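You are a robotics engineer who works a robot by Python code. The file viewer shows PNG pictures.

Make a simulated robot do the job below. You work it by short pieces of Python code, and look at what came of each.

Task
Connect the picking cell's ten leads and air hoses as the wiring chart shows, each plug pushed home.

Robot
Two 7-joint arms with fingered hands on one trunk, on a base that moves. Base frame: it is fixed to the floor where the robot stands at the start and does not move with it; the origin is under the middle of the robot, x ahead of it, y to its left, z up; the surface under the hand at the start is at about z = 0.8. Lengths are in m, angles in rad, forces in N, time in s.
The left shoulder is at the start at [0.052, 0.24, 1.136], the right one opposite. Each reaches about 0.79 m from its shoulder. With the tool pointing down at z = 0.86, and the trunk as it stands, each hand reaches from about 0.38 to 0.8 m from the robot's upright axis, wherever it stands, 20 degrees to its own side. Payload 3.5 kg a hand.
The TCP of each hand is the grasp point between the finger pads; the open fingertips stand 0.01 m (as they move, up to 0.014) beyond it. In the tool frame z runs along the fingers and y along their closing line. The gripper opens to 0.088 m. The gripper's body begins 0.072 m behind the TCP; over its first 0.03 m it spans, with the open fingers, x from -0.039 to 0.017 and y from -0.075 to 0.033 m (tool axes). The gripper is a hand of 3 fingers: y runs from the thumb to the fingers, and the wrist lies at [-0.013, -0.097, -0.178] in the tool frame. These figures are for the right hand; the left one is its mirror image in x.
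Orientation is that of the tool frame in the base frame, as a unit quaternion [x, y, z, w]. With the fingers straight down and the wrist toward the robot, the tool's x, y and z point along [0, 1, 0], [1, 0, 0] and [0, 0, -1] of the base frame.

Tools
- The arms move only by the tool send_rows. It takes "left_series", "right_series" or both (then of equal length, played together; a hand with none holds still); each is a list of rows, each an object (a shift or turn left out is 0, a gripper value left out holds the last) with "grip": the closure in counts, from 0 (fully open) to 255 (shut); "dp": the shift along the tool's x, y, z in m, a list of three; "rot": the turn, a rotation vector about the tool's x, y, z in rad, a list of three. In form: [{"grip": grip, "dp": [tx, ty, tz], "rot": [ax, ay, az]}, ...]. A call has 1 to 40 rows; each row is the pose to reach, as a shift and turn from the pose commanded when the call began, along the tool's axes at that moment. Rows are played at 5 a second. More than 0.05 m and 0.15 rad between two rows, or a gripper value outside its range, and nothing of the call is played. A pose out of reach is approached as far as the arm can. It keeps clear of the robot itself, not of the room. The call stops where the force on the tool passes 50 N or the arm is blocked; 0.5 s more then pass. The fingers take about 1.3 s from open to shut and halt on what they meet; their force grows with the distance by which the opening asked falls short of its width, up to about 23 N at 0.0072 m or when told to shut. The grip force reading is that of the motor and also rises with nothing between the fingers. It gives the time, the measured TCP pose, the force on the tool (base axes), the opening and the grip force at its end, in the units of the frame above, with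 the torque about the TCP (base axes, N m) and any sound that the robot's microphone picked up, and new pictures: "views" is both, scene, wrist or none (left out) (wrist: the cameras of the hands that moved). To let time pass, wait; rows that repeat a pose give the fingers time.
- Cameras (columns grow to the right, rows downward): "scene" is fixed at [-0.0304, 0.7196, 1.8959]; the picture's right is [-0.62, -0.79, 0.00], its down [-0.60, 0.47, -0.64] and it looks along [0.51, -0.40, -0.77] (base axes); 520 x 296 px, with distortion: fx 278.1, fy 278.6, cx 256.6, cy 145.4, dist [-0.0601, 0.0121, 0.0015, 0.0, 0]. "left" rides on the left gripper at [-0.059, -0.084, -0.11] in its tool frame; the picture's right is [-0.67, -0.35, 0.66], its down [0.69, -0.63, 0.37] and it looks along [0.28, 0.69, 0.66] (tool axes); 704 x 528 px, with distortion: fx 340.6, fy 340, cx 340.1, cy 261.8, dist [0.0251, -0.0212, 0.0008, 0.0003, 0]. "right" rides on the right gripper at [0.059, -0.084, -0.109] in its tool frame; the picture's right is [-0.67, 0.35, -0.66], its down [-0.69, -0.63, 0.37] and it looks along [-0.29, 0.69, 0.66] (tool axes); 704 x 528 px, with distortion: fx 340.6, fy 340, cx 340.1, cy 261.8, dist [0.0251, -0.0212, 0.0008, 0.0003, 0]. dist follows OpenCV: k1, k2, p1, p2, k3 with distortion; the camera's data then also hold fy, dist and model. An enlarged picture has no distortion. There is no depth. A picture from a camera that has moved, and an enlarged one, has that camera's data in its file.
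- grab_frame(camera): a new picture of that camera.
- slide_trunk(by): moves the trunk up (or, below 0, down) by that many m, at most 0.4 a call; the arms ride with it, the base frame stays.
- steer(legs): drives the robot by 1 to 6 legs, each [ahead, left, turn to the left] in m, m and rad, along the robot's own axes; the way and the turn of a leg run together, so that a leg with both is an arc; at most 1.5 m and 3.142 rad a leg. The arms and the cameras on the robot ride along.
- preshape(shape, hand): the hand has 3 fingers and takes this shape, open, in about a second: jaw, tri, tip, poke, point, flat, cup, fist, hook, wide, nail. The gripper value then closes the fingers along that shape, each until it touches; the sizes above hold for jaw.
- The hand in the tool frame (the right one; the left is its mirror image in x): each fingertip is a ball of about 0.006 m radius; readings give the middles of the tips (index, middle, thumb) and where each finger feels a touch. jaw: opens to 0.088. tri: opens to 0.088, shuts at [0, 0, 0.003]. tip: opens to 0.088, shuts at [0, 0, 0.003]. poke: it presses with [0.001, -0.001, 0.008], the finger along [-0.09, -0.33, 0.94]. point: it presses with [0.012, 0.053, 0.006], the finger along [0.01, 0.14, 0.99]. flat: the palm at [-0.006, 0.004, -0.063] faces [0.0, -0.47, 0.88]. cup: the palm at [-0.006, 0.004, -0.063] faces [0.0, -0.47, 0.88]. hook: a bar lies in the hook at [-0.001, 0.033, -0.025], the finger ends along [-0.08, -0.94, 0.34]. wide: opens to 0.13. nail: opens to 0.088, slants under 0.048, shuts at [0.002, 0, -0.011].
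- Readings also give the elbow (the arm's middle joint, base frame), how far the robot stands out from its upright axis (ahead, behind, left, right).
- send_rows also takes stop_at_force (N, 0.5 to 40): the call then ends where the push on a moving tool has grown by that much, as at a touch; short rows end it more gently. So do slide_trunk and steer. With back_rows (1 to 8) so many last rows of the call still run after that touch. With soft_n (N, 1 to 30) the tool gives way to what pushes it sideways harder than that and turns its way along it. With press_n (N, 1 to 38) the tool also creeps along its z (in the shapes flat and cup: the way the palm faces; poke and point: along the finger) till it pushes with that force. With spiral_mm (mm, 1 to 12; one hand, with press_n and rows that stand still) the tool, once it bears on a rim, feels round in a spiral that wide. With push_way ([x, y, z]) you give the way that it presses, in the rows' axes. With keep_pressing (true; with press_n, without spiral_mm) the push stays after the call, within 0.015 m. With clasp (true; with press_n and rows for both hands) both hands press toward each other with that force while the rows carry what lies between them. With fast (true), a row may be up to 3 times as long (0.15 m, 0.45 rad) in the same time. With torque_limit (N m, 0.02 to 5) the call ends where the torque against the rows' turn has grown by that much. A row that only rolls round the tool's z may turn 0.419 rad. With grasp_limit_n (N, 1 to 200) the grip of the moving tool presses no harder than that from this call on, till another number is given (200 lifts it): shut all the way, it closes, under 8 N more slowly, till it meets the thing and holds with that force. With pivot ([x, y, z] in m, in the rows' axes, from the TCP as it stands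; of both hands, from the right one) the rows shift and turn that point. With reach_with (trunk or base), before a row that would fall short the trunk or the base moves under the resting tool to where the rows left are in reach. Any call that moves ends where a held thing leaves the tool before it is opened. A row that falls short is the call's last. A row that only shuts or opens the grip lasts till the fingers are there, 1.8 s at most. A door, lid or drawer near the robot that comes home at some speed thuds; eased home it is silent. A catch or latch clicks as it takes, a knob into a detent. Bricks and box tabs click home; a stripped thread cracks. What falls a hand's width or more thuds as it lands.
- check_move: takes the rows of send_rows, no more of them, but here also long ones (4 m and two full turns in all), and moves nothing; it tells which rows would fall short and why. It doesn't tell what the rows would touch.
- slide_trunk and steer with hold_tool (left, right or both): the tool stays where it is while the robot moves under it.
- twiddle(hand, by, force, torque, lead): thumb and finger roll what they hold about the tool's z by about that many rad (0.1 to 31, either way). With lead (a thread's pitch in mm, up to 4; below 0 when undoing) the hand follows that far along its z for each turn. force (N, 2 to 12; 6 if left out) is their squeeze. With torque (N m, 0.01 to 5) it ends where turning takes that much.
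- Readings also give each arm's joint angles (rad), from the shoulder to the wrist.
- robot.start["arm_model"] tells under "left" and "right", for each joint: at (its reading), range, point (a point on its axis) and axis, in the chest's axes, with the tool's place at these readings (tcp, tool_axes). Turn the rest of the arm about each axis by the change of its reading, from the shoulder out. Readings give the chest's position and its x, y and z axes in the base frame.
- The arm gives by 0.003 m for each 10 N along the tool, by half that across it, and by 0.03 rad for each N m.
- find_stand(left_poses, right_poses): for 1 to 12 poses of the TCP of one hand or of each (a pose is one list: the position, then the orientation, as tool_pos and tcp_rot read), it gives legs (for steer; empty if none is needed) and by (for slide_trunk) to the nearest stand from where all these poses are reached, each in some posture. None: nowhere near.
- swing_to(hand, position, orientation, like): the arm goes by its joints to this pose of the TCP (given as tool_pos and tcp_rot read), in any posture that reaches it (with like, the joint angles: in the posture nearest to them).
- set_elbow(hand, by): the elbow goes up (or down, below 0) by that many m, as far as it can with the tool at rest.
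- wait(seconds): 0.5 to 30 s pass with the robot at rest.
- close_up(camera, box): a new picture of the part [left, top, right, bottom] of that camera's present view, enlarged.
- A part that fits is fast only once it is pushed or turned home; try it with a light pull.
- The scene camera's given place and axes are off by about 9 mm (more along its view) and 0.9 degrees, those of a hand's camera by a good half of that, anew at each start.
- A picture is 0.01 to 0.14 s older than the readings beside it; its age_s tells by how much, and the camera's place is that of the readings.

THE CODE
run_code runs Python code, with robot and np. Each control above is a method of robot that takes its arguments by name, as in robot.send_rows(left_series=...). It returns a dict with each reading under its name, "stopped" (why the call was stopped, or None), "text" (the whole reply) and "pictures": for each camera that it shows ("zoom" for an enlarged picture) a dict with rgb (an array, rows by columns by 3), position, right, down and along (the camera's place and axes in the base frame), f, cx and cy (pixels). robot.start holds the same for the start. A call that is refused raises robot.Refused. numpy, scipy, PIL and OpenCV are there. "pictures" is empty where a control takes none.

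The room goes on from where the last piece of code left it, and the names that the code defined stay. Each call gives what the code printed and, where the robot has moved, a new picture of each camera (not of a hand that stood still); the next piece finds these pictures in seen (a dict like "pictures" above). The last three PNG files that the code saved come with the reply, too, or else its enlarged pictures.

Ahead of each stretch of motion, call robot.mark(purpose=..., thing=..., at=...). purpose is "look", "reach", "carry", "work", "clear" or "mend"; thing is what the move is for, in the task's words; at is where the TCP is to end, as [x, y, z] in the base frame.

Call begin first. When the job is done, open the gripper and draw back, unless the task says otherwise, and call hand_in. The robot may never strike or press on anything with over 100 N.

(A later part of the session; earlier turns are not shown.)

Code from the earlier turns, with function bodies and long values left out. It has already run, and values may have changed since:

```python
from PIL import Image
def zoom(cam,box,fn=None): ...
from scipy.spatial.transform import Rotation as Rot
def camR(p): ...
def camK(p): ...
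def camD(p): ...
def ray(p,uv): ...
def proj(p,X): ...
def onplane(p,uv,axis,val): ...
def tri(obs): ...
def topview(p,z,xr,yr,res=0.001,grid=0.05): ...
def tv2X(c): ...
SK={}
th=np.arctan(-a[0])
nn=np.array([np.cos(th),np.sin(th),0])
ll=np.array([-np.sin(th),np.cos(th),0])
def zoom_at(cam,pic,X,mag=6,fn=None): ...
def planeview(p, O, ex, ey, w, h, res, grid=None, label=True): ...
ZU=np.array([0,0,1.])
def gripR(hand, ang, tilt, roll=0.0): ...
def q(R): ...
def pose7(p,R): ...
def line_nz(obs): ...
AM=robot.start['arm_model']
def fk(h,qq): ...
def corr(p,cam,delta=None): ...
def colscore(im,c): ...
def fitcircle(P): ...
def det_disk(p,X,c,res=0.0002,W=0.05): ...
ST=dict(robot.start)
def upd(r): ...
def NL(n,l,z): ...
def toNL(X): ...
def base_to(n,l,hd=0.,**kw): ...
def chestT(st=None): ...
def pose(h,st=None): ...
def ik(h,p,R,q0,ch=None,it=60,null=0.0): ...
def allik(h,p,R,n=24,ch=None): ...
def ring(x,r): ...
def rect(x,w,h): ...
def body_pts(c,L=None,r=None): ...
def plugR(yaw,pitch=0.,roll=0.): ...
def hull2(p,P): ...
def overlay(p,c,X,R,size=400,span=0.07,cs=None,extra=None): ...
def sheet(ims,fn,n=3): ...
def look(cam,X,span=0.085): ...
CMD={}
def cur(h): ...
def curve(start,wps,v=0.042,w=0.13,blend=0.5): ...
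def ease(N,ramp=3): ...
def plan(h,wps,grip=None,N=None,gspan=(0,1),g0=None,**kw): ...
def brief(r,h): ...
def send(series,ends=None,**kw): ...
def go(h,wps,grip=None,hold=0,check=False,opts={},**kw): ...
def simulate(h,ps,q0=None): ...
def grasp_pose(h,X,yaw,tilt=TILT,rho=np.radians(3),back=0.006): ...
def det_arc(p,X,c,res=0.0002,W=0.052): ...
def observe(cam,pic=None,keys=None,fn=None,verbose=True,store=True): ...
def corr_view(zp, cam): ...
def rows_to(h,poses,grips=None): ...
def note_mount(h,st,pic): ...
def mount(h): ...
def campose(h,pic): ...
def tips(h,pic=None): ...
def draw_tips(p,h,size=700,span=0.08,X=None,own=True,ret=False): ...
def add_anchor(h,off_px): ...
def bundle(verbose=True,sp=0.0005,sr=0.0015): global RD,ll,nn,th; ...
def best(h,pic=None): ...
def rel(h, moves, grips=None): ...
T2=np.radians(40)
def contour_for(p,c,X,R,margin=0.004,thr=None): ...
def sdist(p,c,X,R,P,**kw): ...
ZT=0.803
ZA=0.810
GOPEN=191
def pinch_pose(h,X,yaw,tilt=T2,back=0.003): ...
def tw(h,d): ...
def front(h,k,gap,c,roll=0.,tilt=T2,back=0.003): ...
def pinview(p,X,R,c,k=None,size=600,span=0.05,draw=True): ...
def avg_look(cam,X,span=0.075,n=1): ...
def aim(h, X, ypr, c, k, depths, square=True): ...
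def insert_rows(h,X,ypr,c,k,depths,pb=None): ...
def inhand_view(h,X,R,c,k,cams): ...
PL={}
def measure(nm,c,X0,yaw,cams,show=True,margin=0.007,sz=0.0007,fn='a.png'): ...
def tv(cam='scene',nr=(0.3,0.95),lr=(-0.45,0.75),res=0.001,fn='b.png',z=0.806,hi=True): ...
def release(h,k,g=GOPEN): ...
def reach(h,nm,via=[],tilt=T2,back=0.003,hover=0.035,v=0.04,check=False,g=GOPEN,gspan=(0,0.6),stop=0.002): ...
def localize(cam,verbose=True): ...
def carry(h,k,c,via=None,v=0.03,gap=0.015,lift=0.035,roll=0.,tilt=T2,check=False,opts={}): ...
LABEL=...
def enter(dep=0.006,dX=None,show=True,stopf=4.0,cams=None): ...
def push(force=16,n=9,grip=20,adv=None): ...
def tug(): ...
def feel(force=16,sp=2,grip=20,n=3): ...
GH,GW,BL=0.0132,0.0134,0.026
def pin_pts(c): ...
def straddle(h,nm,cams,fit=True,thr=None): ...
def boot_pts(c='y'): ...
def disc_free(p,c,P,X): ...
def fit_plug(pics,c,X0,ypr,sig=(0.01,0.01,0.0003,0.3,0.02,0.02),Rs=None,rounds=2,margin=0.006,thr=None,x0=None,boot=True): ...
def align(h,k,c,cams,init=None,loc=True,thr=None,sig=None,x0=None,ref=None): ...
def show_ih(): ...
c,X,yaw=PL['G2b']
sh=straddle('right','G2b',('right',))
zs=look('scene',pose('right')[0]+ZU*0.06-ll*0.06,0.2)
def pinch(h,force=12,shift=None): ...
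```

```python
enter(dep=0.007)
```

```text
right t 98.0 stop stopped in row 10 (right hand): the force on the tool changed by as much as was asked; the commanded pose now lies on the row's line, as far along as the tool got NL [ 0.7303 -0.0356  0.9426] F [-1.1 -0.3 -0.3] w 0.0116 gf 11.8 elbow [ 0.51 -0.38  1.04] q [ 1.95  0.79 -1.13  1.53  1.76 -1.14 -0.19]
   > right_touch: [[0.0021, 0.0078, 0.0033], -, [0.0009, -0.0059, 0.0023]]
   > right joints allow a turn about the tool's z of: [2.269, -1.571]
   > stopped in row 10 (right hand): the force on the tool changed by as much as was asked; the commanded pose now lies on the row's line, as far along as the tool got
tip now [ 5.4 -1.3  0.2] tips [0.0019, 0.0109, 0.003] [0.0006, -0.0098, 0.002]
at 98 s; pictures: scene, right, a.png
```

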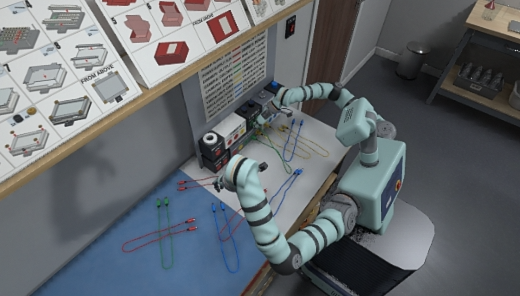

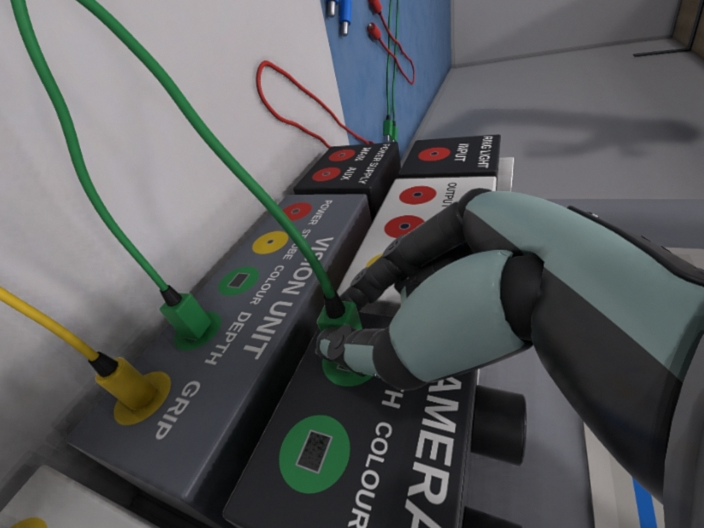

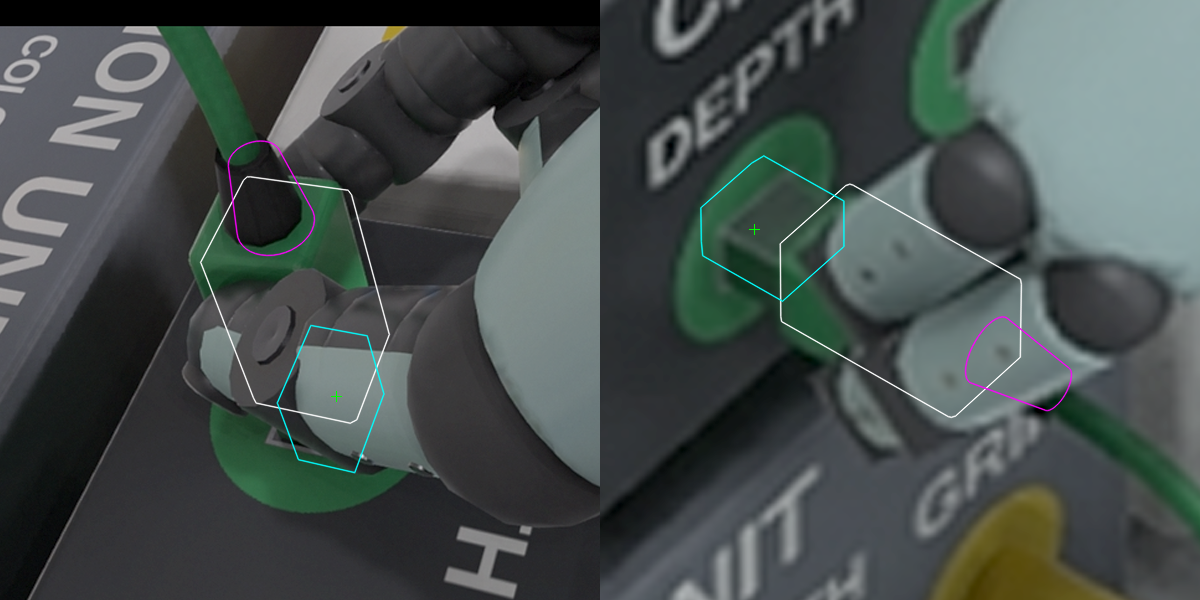

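```python
ok=push(force=18,n=9); print(ok)
if ok: tug()
inhand_view('right',SK['C_DEP']-nn*BL/2,plugR(th),'g','C_DEP',('right','scene')); tv(lr=(-0.45,0.8))
```

```text
right t 100.3 stop None NL [ 0.741  -0.0351  0.9423] F [-14.8   0.4   0.5] w 0.0108 gf 20.6 elbow [ 0.51 -0.37  1.04] q [ 1.95  0.76 -1.12  1.45  1.79 -1.14 -0.26]
   > left_mean force: [-0.01, -0.13, 0.12]
   > right_mean force: [-12.18, -2.68, -0.42]
   > right_touch: [[0.0006, 0.0081, 0.0036], -, [0.0032, -0.0063, 0.0016]]
   > right joints allow a turn about the tool's z of: [2.793, -1.222]
   > heard: snap
TCP to face 15.5 tips [0.0012, 0.0099, 0.0039] [0.0023, -0.0098, 0.0017]
True
right t 101.9 stop None NL [ 0.7381 -0.0362  0.9394] F [ 2.9 -0.4 -0.2] w 0.0099 gf 20.1 elbow [ 0.51 -0.37  1.04] q [ 1.95  0.78 -1.13  1.5   1.77 -1.14 -0.21]
   > left_mean force: [-0.12, 0.26, 0.18]
   > right_mean force: [-0.96, -0.15, -0.22]
   > right_touch: [[-0.0005, 0.0072, 0.0034], -, [-0.0022, -0.0067, 0.0023]]
   > right joints allow a turn about the tool's z of: [2.269, -1.396]
TCP to face 18.4
at 102 s; pictures: scene, right, a.png, b.png
```

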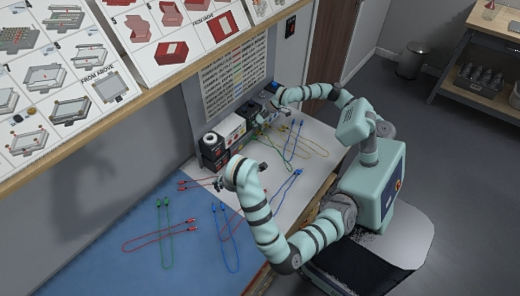

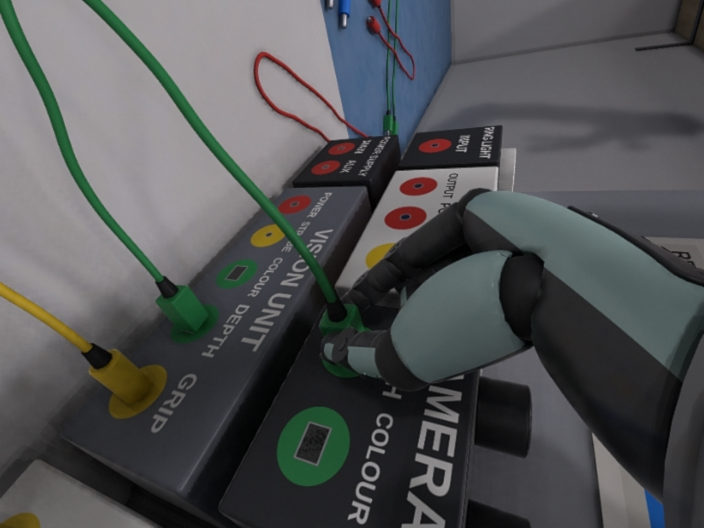

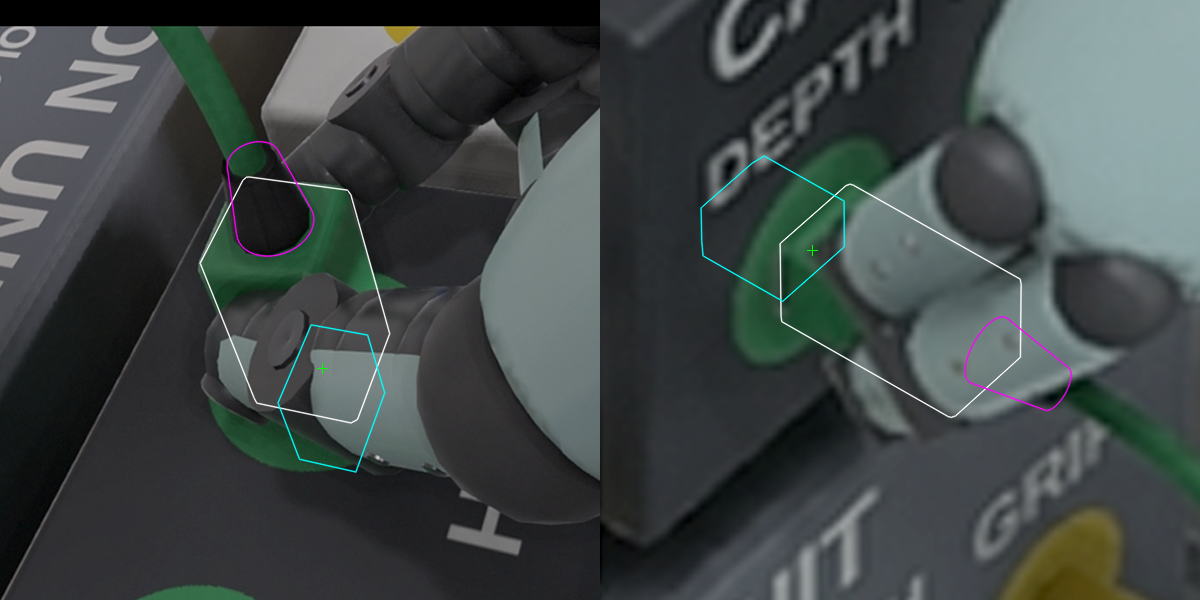

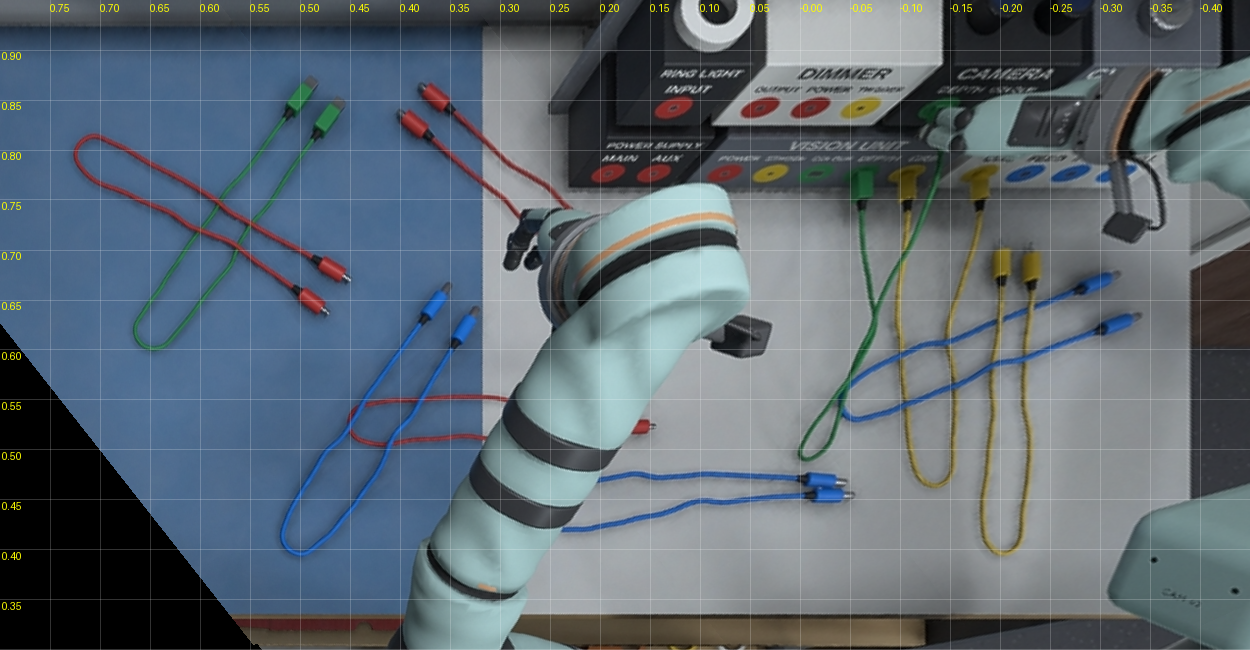

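```python
localize('left')
ims=[]
for nm,c,n_,l_,a in (('R2a','r',0.68,0.467,-118),('R2b','r',0.647,0.488,-122),('G1a','g',0.852,0.50,-34),('G1b','g',0.83,0.472,-33),('B1a','b',0.645,0.366,-34),('B1b','b',0.621,0.335,-33)):
    ims+=measure(nm,c,NL(n_,l_,ZA),th+np.radians(a),('scene','left'),show=False)
sheet(ims,'a.png',4)
def vchest(n,l,hd=0.):
    c,C=chestT(); x,y,h=ST['robot x, y, heading']; h=np.arctan2(-C[0,1],C[1,1]); b=np.array([x,y,0]); W=Rot.from_rotvec(ZU*(th+hd-h)).as_matrix()
    return NL(n,l,0)+W@(c-b),W@C
def feas(h,poses,ch,q0=None):
    out=[]
    for p,R in poses:
        best_=None
        for q_ in ([q0] if q0 is not None else [])+[[1.7,0.75,-1.1,1.6,1.4,-0.95,-0.2],[1.7,0.5,-1.1,1.2,0.5,-1.2,1.0],[1.7,0.5,-1.1,1.2,2.2,-1.2,-1.5],[1.9,0.3,-1.3,1.2,-0.3,-1.5,1.5]]:
            qq,e,el=ik(h,p,R,q_,ch)
            if e<1e-3: best_=(np.round(qq,2).tolist(),np.round(toNL(el),2).tolist()); break
        out.append(best_ or round(e,3))
    return out
for l_r,hd in ((0.42,0),(0.5,0),(0.55,0),(0.42,10),(0.48,10)):
    ch=vchest(0.07,l_r,np.radians(hd)); print(l_r,hd)
    P=[pinch_pose('right',*PL[k][1:]) for k in ('R2a','R2b','G1b')]+[front('right',k,-0.01,'r') for k in ('V_POW','PS_MAIN')]
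    for o in feas('right',P,ch): print('   ',o)
```

```text
localize left ['RL_IN', 'PS_MAIN', 'PS_AUX', 'V_POW'] [-0.9 -0.1 -0.8  1.2 -0.   0. ] cost 2.8
R2a NL [0.6792 0.4682 0.8085] yaw rel -121.6
R2b NL [0.6474 0.4887 0.8086] yaw rel -126.9
G1a NL [0.8476 0.5019 0.808 ] yaw rel -36.9
G1b NL [0.8269 0.4743 0.8081] yaw rel -35.7
B1a NL [0.6422 0.3669 0.8094] yaw rel -36.7
B1b NL [0.6179 0.3376 0.8096] yaw rel -32.1
0.42 0
    0.032
    0.032
    ([1.81, 0.33, -1.2, 0.99, 0.99, -1.15, 0.39], [0.51, 0.23, 0.96])
    ([1.26, 1.46, -0.85, 1.52, 2.38, -0.92, -1.43], [0.36, -0.08, 0.99])
    ([1.41, 1.32, -0.96, 1.7, 1.96, -0.8, -0.99], [0.4, -0.05, 0.98])
0.5 0
    ([1.98, 0.16, -1.46, 0.85, 2.29, -2.86, 2.57], [0.5, 0.37, 0.99])
    ([2.08, 0.11, -1.65, 0.85, 2.59, -2.85, 2.74], [0.49, 0.39, 1.01])
    ([1.72, 0.58, -1.18, 1.26, 1.01, -1.16, 0.38], [0.51, 0.23, 0.96])
    ([1.19, 1.48, -0.78, 1.3, 2.61, -1.11, -1.65], [0.35, -0.0, 0.99])
    ([1.3, 1.43, -0.88, 1.59, 2.26, -0.86, -1.32], [0.37, 0.01, 0.99])
0.55 0
    ([1.97, 0.35, -1.51, 1.11, 2.36, -2.86, 2.65], [0.51, 0.36, 1.0])
    ([2.09, 0.31, -1.69, 1.13, 2.57, -2.77, 2.76], [0.51, 0.39, 1.03])
    ([1.67, 0.72, -1.16, 1.36, 1.03, -1.13, 0.34], [0.5, 0.23, 0.96])
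    ([1.19, 1.46, -0.77, 1.1, 2.72, -1.28, -1.73], [0.35, 0.05, 0.98])
    ([1.24, 1.47, -0.84, 1.48, 2.43, -0.95, -1.49], [0.36, 0.05, 0.99])
0.42 10
    ([2.02, 0.19, -1.6, 0.79, 2.49, -2.86, 2.67], [0.52, 0.36, 1.0])
    ([2.11, 0.11, -1.77, 0.75, 2.75, -2.84, 2.79], [0.5, 0.39, 1.02])
    ([1.69, 0.66, -1.17, 1.33, 0.99, -1.3, 0.57], [0.55, 0.2, 0.96])
    ([1.04, 1.83, -0.9, 1.63, 2.77, -0.74, -1.78], [0.36, -0.06, 1.05])
    ([1.23, 1.67, -0.95, 1.85, 2.11, -0.61, -1.14], [0.4, -0.05, 1.03])
0.48 10
    ([2.04, 0.44, -1.67, 1.15, 2.53, -2.79, 2.74], [0.54, 0.35, 1.03])
    ([2.13, 0.37, -1.8, 1.14, 2.7, -2.72, 2.83], [0.53, 0.38, 1.05])
    ([1.63, 0.84, -1.15, 1.49, 1.01, -1.27, 0.54], [0.54, 0.21, 0.96])
    ([0.56, 1.78, -0.39, 1.44, 2.86, -0.95, -1.84], [0.35, -0.01, 1.03])
    ([1.12, 1.77, -0.9, 1.75, 2.48, -0.64, -1.51], [0.38, 0.0, 1.04])
at 102 s; pictures: a.png
```

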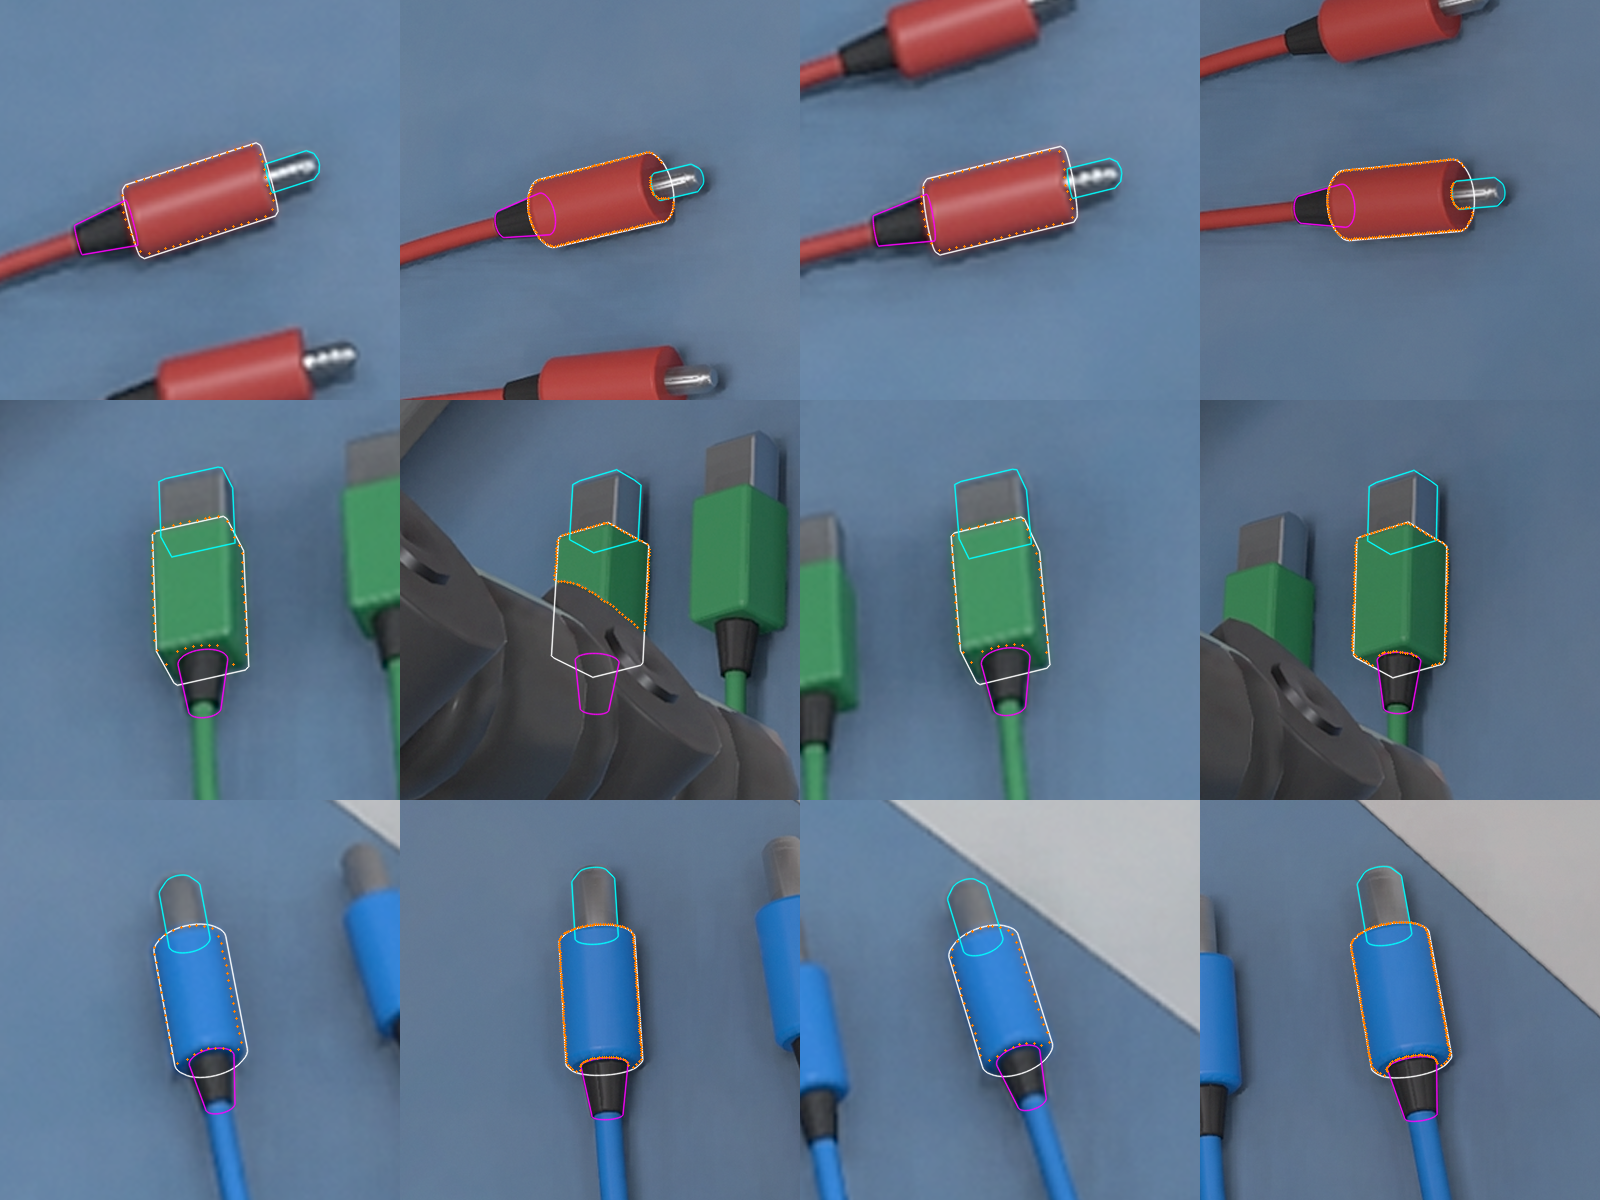

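```python
def swivel_scan(h,p,R,ch,q0,n=14):
    qq,e,el=ik(h,p,R,q0,ch)
    if e>1e-3: return None
    rg=np.array(AM[h]['range']); out=[]
    for sgn in (1,-1):
        q_=qq.copy(); prev=None
        for i in range(n):
            pp,RR,pts,axs=fk(h,q_); J=np.vstack([np.cross(axs,pp-pts).T,0.2*axs.T]); nv=np.linalg.svd(J)[2][-1]
            nv=nv*(np.sign(nv@prev) if prev is not None else sgn); prev=nv
            q_,e,el=ik(h,p,R,np.clip(q_+0.15*nv,rg[:,0],rg[:,1]),ch,it=8)
            if e>1e-3: break
            out.append((min((q_-rg[:,0]).min(),(rg[:,1]-q_).min()),q_.copy(),el[2]))
    out=[o for o in out if o[2]>0.93]
    return max(out,key=lambda o:o[0]) if out else None
for l_r,hd in ((0.5,0),(0.55,0),(0.6,0),(0.55,-10),(0.62,-10)):
    ch=vchest(0.07,l_r,np.radians(hd))
    for t in (32,40):
        o=swivel_scan('right',*pinch_pose('right',*PL['R2b'][1:],tilt=np.radians(t)),ch,[2.1,0.3,-1.7,1.1,2.5,-2.7,2.7])
        print(l_r,hd,t,None if o is None else (round(o[0],2),np.round(o[1],2),round(o[2],2)))
print(robot.find_stand(right_poses=[pose7(*pinch_pose('right',*PL[k][1:])) for k in('R2a','R2b','G1b')]+[pose7(*front('right',k,-0.01,'r')) for k in ('V_POW','PS_MAIN')])['text'])
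z=zoom('scene',[0,120,300,296],'b.png')
```

```text
0.5 0 32 (np.float64(0.42), array([ 2.22,  0.2 , -1.84,  1.05,  2.44, -2.35,  2.52]), np.float64(1.06))
0.5 0 40 (np.float64(0.31), array([ 2.18,  0.09, -1.86,  0.85,  2.55, -2.55,  2.49]), np.float64(1.03))
0.55 0 32 (np.float64(0.47), array([ 2.26,  0.36, -1.92,  1.27,  2.39, -2.22,  2.49]), np.float64(1.08))
0.55 0 40 (np.float64(0.36), array([ 2.18,  0.29, -1.85,  1.12,  2.5 , -2.5 ,  2.54]), np.float64(1.05))
0.6 0 32 (np.float64(0.54), array([ 2.29,  0.5 , -1.99,  1.44,  2.32, -2.11,  2.45]), np.float64(1.1))
0.6 0 40 (np.float64(0.44), array([ 2.25,  0.42, -1.99,  1.32,  2.43, -2.28,  2.43]), np.float64(1.08))
0.55 -10 32 (np.float64(0.46), array([ 2.21,  0.06, -1.78,  0.9 ,  2.3 , -2.31,  2.33]), np.float64(1.04))
0.55 -10 40 (np.float64(0.33), array([ 2.15, -0.07, -1.74,  0.66,  2.32, -2.51,  2.28]), np.float64(1.01))
0.62 -10 32 (np.float64(0.62), array([ 2.24,  0.29, -1.87,  1.21,  2.25, -2.17,  2.32]), np.float64(1.07))
0.62 -10 40 (np.float64(0.51), array([ 2.2 ,  0.2 , -1.86,  1.05,  2.33, -2.35,  2.3 ]), np.float64(1.05))
legs: [[0.0, 0.225, 0.0], [0.0, 0.0, 1.571]]
by: 0.0
at 102 s; pictures: scene, b.png
```

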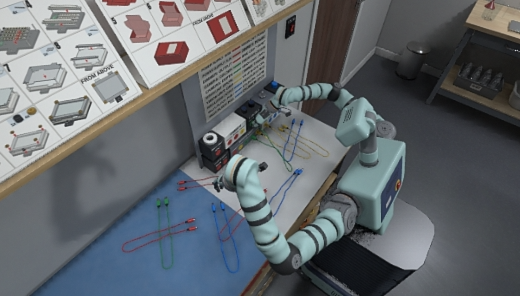

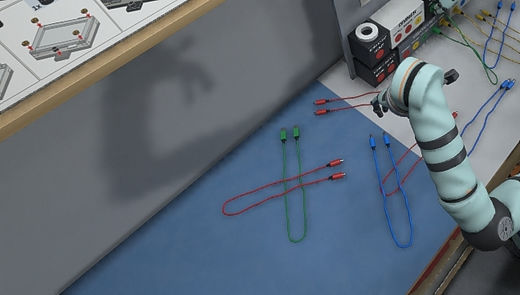

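```python
x,y,hh=ST['robot x, y, heading']
for dn in (0.80,0.85,0.88):
    r=robot.find_stand(right_poses=[pose7(NL(dn,0.40,0.86),gripR('right',th,T2))],left_poses=[pose7(NL(dn,0.70,0.86),gripR('left',th,T2))]); lg=r.get('legs')
    print(dn,lg,r.get('by'),None if not lg else toNL(np.array([x+lg[0][0]*np.cos(hh)-lg[0][1]*np.sin(hh),y+lg[0][0]*np.sin(hh)+lg[0][1]*np.cos(hh),0])))
print(toNL([x,y,0]))
z=zoom('scene',[215,215,330,296],'b.png')
```

```text
0.8 [[0.0, 0.6, 0.0]] 0.0 [0.0727 0.5313 0.    ]
0.85 [[0.0, 0.6, 0.0]] 0.0 [0.0727 0.5313 0.    ]
0.88 None None None
[ 0.0773 -0.0687  0.    ]
at 102 s; pictures: scene, b.png
```

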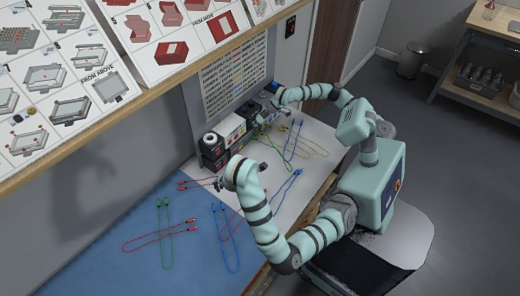

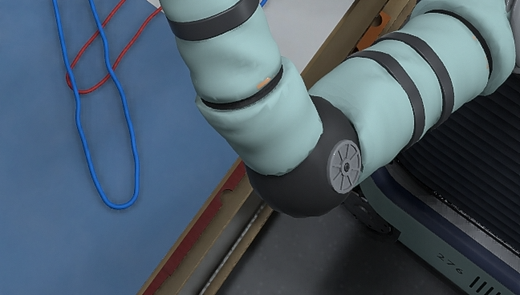

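```python
def leave(h,k,to,R=None,v=0.03,g=GOPEN,via=[]):
    robot.mark(purpose='clear',thing='plug in '+LABEL[k],at=[float(a) for a in to])
    CMD[h]=p,R0=best(h); d=-R0[:,2]
    rows,ps=plan(h,[(p+d*0.03,R0)]+via+[(to,R0 if R is None else R)],v=v)
    rows=[{'grip':g},{'grip':g}]+rows
    return send({h:rows},{h:ps[-1]})
leave('right','C_DEP',NL(0.665,-0.10,1.0),gripR('right',th-np.radians(15),T2))
robot.mark(purpose='reach',thing='red lead plug',at=[float(a) for a in NL(0.66,0.5,1.0)])
r=base_to(0.068,0.54); brief(r,'right'); print(toNL([*ST['robot x, y, heading'][:2],0]),ST['robot x, y, heading'][2]-th,toNL(chestT()[0]),toNL(pose('left')[0]))
tv(lr=(-0.45,0.8))
```

```text
right t 104.7 stop None NL [ 0.662  -0.0994  1.0021] F [-0.2 -0.  -0.3] w 0.0229 gf 0.1 elbow [ 0.47 -0.44  1.09] q [ 2.09  1.07 -1.16  1.97  1.63 -1.31  0.36]
   > right joints allow a turn about the tool's z of: [1.571, -1.92]
   err [-3.   0.6  2.1] [-0.9 -2.2  3.8]
right t 108.6 stop None NL [0.6566 0.5195 1.002 ] F [-0.5  0.1 -0.2] w 0.0229 gf 0.2 elbow [0.46 0.18 1.09] q [ 2.09  1.07 -1.16  1.97  1.63 -1.31  0.36]
[0.0736 0.5549 0.    ] -0.000212379387385081 [0.1526 0.5515 0.991 ] [0.4821 1.018  1.1267]
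at 109 s; pictures: scene, right, left, b.png
```

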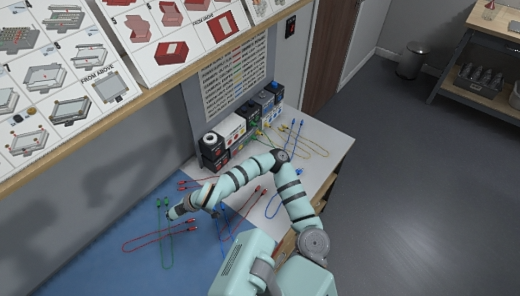

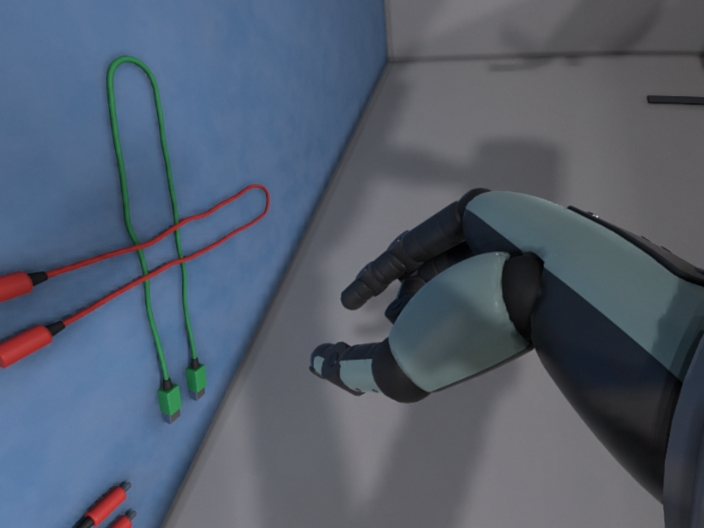

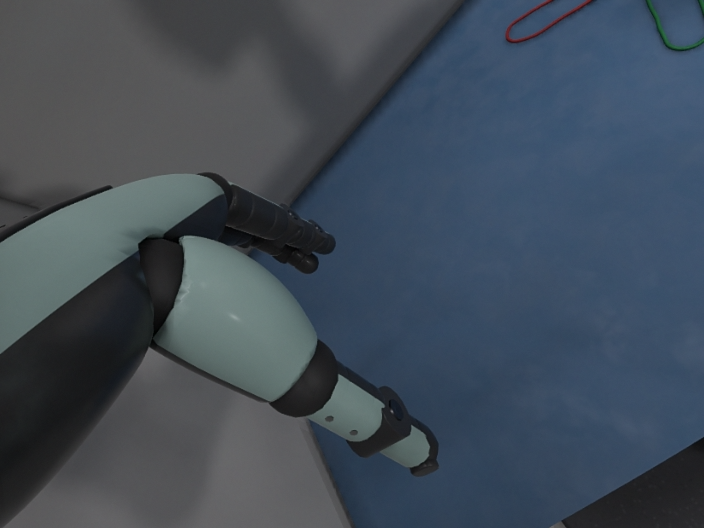

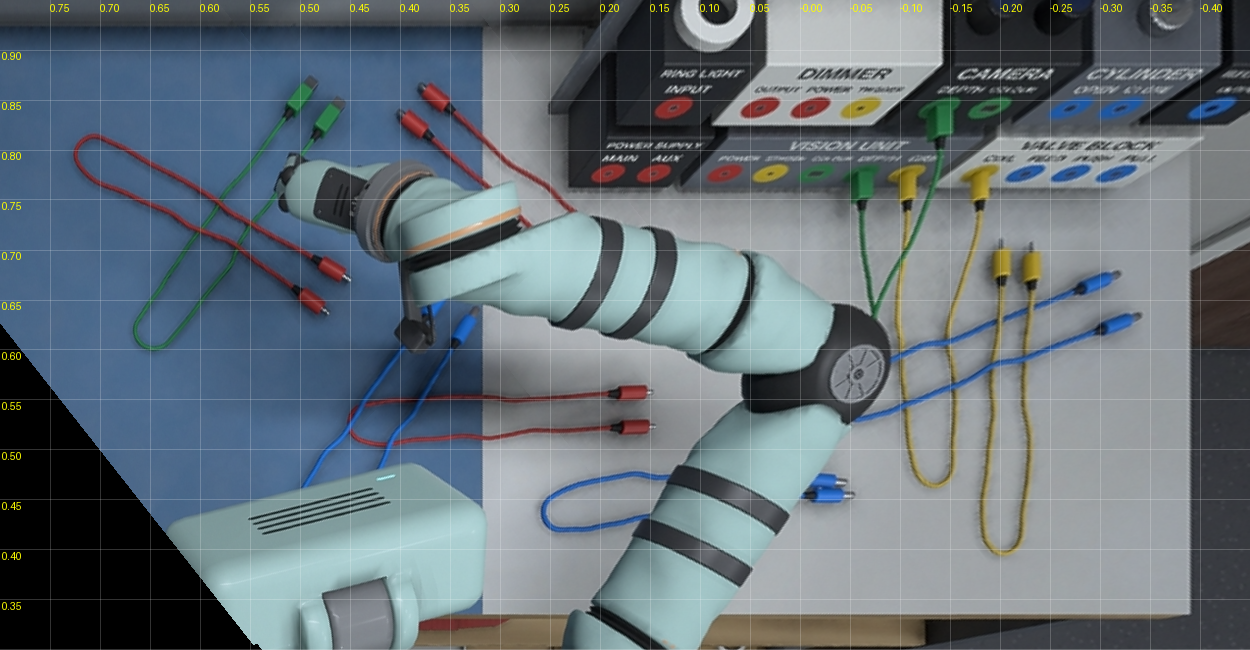

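```python
T3=np.radians(36)
ims=measure('R2a','r',PL['R2a'][1],PL['R2a'][2],('scene',),show=False)+measure('R2b','r',PL['R2b'][1],PL['R2b'][2],('scene',),show=False); sheet(ims,'a.png')
PL['R2a']=('r',NL(0.6792,0.4682,ZA),th+np.radians(-121.5))
reach('right','R2a',tilt=T3,stop=0.003,hover=0.04,check=True)
```

```text
R2a NL [0.6788 0.4688 0.8099] yaw rel -119.7
R2b NL [0.647  0.4894 0.8099] yaw rel -125.2
17 every row is in reach
right fingertips at the last pose, as now bent (base frame): [[0.561, 0.617, 0.811], [0.547, 0.641, 0.851], [0.527, 0.626, 0.812]]
(array([ 2.2476,  0.3587, -1.9664,  1.1843,  2.2927, -2.1632,  2.2552]), np.float64(8.817574317885433e-05), array([0.5001, 0.3809, 1.0758]))
at 109 s; pictures: scene, a.png
```

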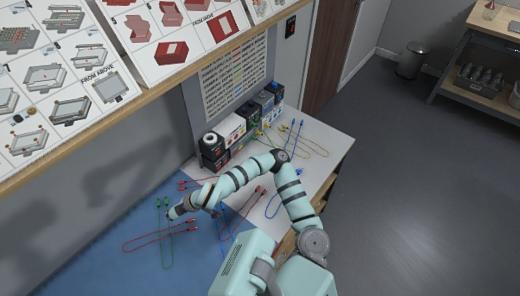

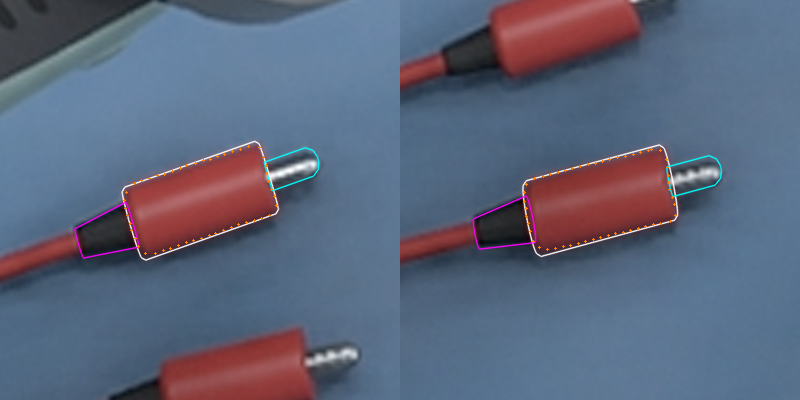

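```python
reach('right','R2a',tilt=T3,stop=0.003,hover=0.045); sh=straddle('right','R2a',('right',)); print(sh)
```

```text
right t 112.3 stop None NL [0.6811 0.4702 0.8141] F [ 0.1 -1.1  0.5] w 0.0229 gf 0.0 elbow [0.5  0.38 1.08] q [ 2.27  0.37 -1.99  1.22  2.3  -2.14  2.25]
   > right joints allow a turn about the tool's z of: [0.349, -2.269]
   err [ 0.3 -0.5 -0.4] [-2.7  4.6  4.5]
refit [0.6795 0.4703 0.8091] -122.0
tips vs plug [[1.0, 18.1, 2.2], [1.3, -17.2, 2.7]] hand yaw -121.6
[0.0003 0.0021 0.    ]
at 112 s; pictures: scene, right, a.png
```

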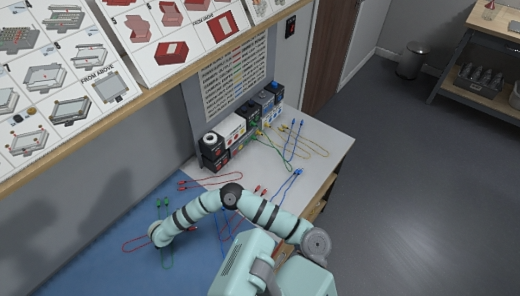

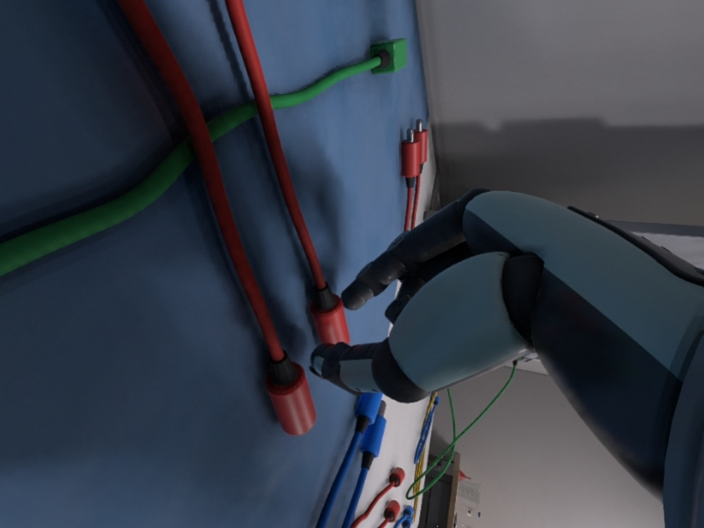

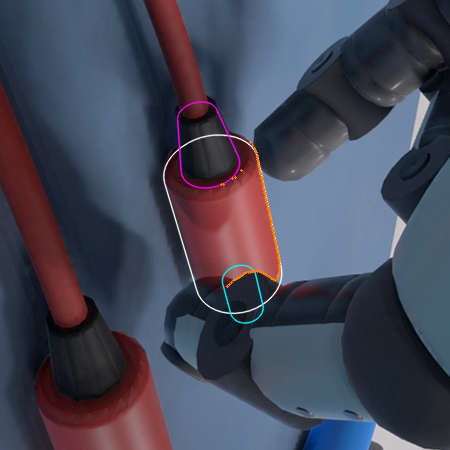

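```python
pinch('right',shift=sh*1.2)
via=[(NL(0.675,0.27,0.885),gripR('right',th-np.radians(45),T3)),(NL(0.69,0.115,0.86),gripR('right',th-np.radians(4),T3))]
carry('right','V_POW','r',via=via,v=0.03,lift=0.045,tilt=T3,check=True)
```

```text
right t 115.0 stop None NL [0.683  0.4735 0.8098] F [0.9 0.8 3.1] w 0.0134 gf 12.5 elbow [0.5  0.38 1.08] q [ 2.26  0.36 -1.99  1.2   2.29 -2.13  2.24]
   > left_mean force: [0.04, -0.01, 0.0]
   > right_mean force: [0.19, 0.13, 1.65]
   > right_touch: [[0.0009, 0.0082, 0.0043], -, [-0.0003, -0.006, 0.0018]]
   > right joints allow a turn about the tool's z of: [0.349, -2.269]
tips [[0.0004, 0.0116, 0.0035], [-0.0068, -0.0019, -0.0491], [0.0003, -0.0093, 0.0024]]
19 rows; every row is in reach
right fingertips at the last pose, as now bent (base frame): [[0.667, 0.278, 0.835], [0.647, 0.259, 0.881], [0.673, 0.258, 0.836]]
(array([ 1.3103,  1.5811, -1.0286,  1.1922,  2.8623, -1.239 , -1.7525]), np.float64(4.452253258336528e-05), array([0.3382, 0.0411, 1.0124]))
at 115 s; pictures: scene, right
```

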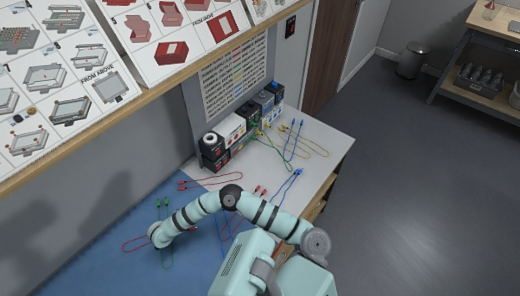

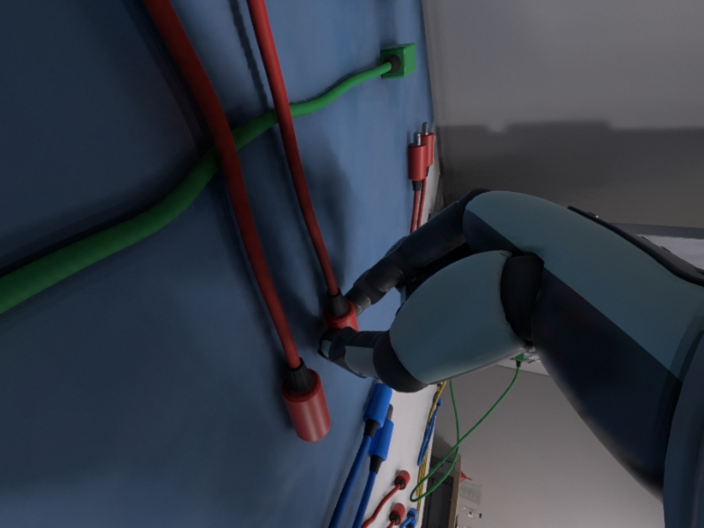

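```python
for ro in (-15,-25):
    ro=np.radians(ro)
    via=[(NL(0.675,0.27,0.885),gripR('right',th-np.radians(45),T3,ro*0.6)),(NL(0.69,0.115,0.86),gripR('right',th-np.radians(4),T3,ro))]
    carry('right','V_POW','r',via=via,v=0.03,lift=0.045,tilt=T3,roll=ro,check=True)
    print(swivel_scan('right',*front('right','V_POW',-0.012,'r',ro,T3),None,[1.3,1.5,-1,1.2,2.6,-1.2,-1.6]))
```

```text
20 rows; every row is in reach
right fingertips at the last pose, as now bent (base frame): [[0.668, 0.277, 0.832], [0.644, 0.27, 0.881], [0.673, 0.258, 0.839]]
(array([ 1.7079,  1.6449, -1.5043,  1.3628,  2.6225, -1.0465, -1.718 ]), np.float64(0.00018300475244830547), array([0.3371, 0.0467, 1.052 ]))
(np.float64(0.7411470457751839), array([ 1.073 ,  1.2533, -0.2506,  1.1873,  2.1212, -1.6187, -1.3415]), np.float64(0.9336164656405557))
20 rows; every row is in reach
right fingertips at the last pose, as now bent (base frame): [[0.668, 0.276, 0.83], [0.643, 0.277, 0.878], [0.673, 0.258, 0.841]]
(array([ 1.7008,  1.6444, -1.4467,  1.4584,  2.3266, -1.0415, -1.5392]), np.float64(0.00014915354036511652), array([0.3373, 0.0469, 1.0527]))
(np.float64(0.8862562739525932), array([ 1.0902,  1.2763, -0.3157,  1.2903,  1.9761, -1.6045, -1.2863]), np.float64(0.939597483708467))
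at 115 s; pictures: scene
```

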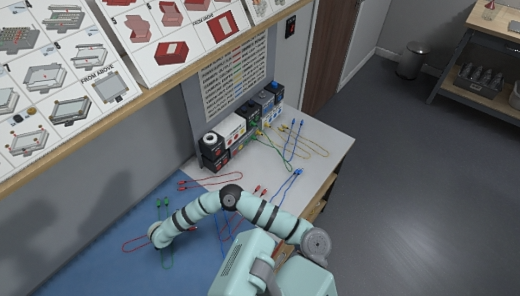

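```python
ro=np.radians(-20)
via=[(NL(0.675,0.27,0.885),gripR('right',th-np.radians(45),T3,ro*0.6)),(NL(0.69,0.115,0.86),gripR('right',th-np.radians(4),T3,ro))]
carry('right','V_POW','r',via=via,v=0.03,lift=0.045,tilt=T3,roll=ro)
align('right','V_POW','r',('right','scene')); tv(lr=(-0.2,0.8),nr=(0.35,0.95))
```

```text
right t 119.8 stop None NL [0.715  0.0958 0.8375] F [-0.   0.2  0.5] w 0.0126 gf 11.6 elbow [0.33 0.05 1.05] q [ 1.67  1.66 -1.43  1.43  2.47 -1.04 -1.63]
   > right_touch: [[0.0035, 0.0072, 0.0029], -, [0.0021, -0.0058, 0.002]]
   > right joints allow a turn about the tool's z of: [0.873, -3.142]
   err [-0.8  0.7 -2.4] [ 1.7 -5.5  2.3]
localize right ['D_OUT', 'V_POW', 'V_STR'] [-0.3  0.6 -0.5 -0.8 -0.4  0.2] cost 1.8
in hand: centre-TCP [ 1.7 -1.6 -2.2] ypr [-0.8 -0.1  0. ] tip-socket [-17.6  -2.   -4.1]
at 120 s; pictures: scene, right, a.png, b.png
```

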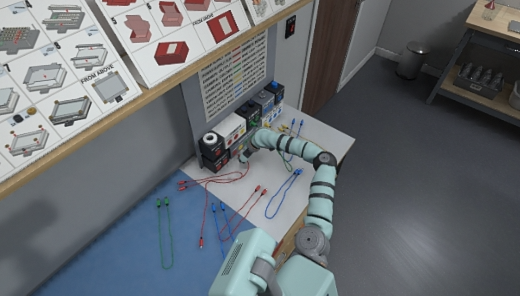

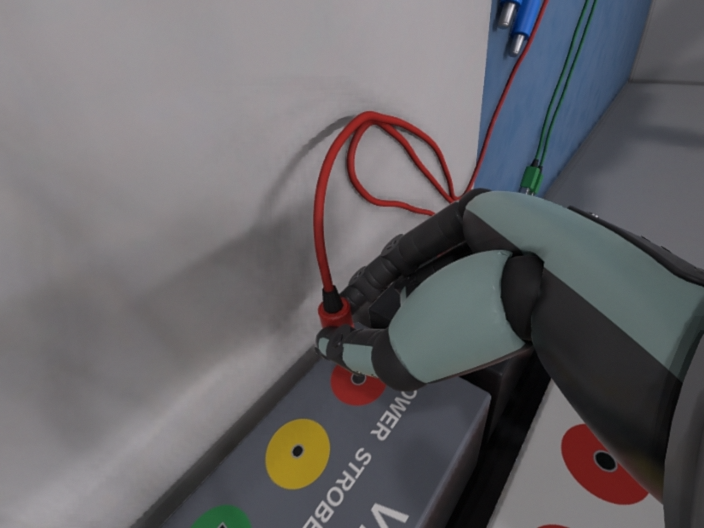

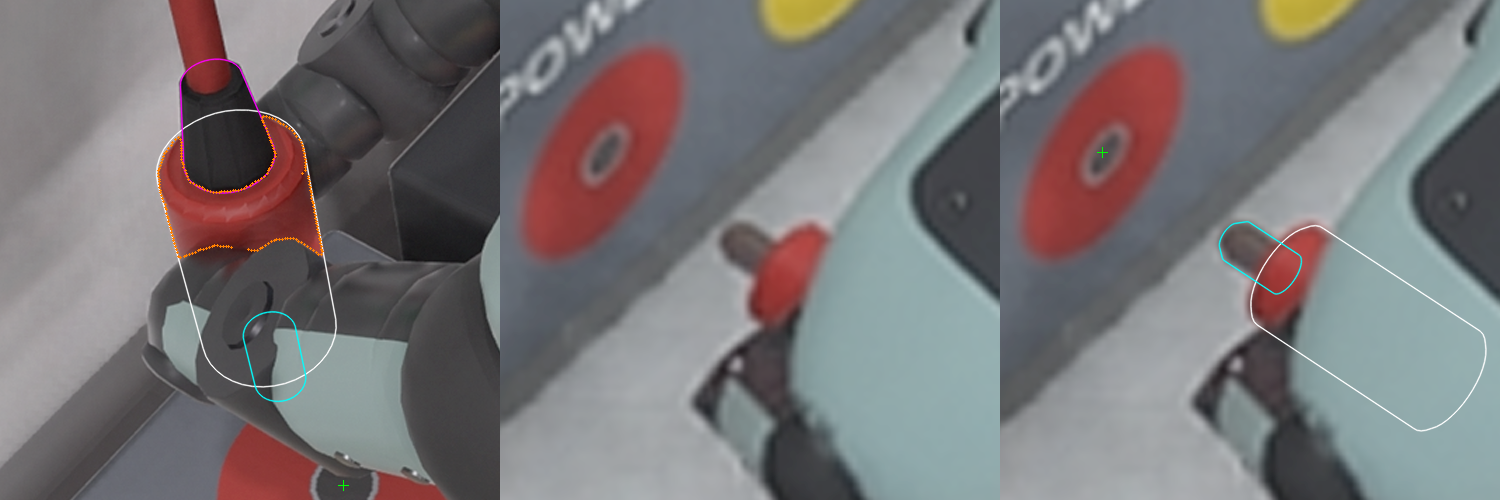

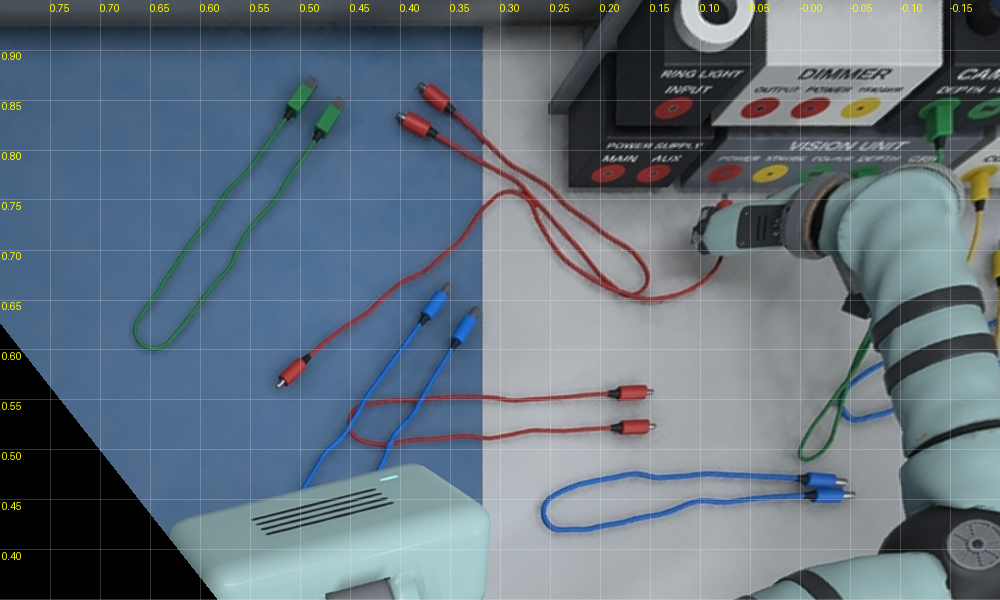

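```python
enter(dep=0.006)
```

```text
right t 122.3 stop stopped in row 9 (right hand): the force on the tool changed by as much as was asked; the commanded pose now lies on the row's line, as far along as the tool got NL [0.7353 0.0977 0.8407] F [-1.2  0.3 -0.1] w 0.0125 gf 11.7 elbow [0.35 0.06 1.05] q [ 1.7   1.58 -1.45  1.32  2.49 -1.08 -1.65]
   > right_touch: [[0.0042, 0.0071, 0.0032], -, [0.002, -0.0061, 0.0017]]
   > right joints allow a turn about the tool's z of: [0.873, -3.142]
   > stopped in row 9 (right hand): the force on the tool changed by as much as was asked; the commanded pose now lies on the row's line, as far along as the tool got
tip now [ 3.4  1.1 -0.7] tips [0.0027, 0.0106, 0.0031] [0.0019, -0.0095, 0.0014]
at 122 s; pictures: scene, right, a.png
```

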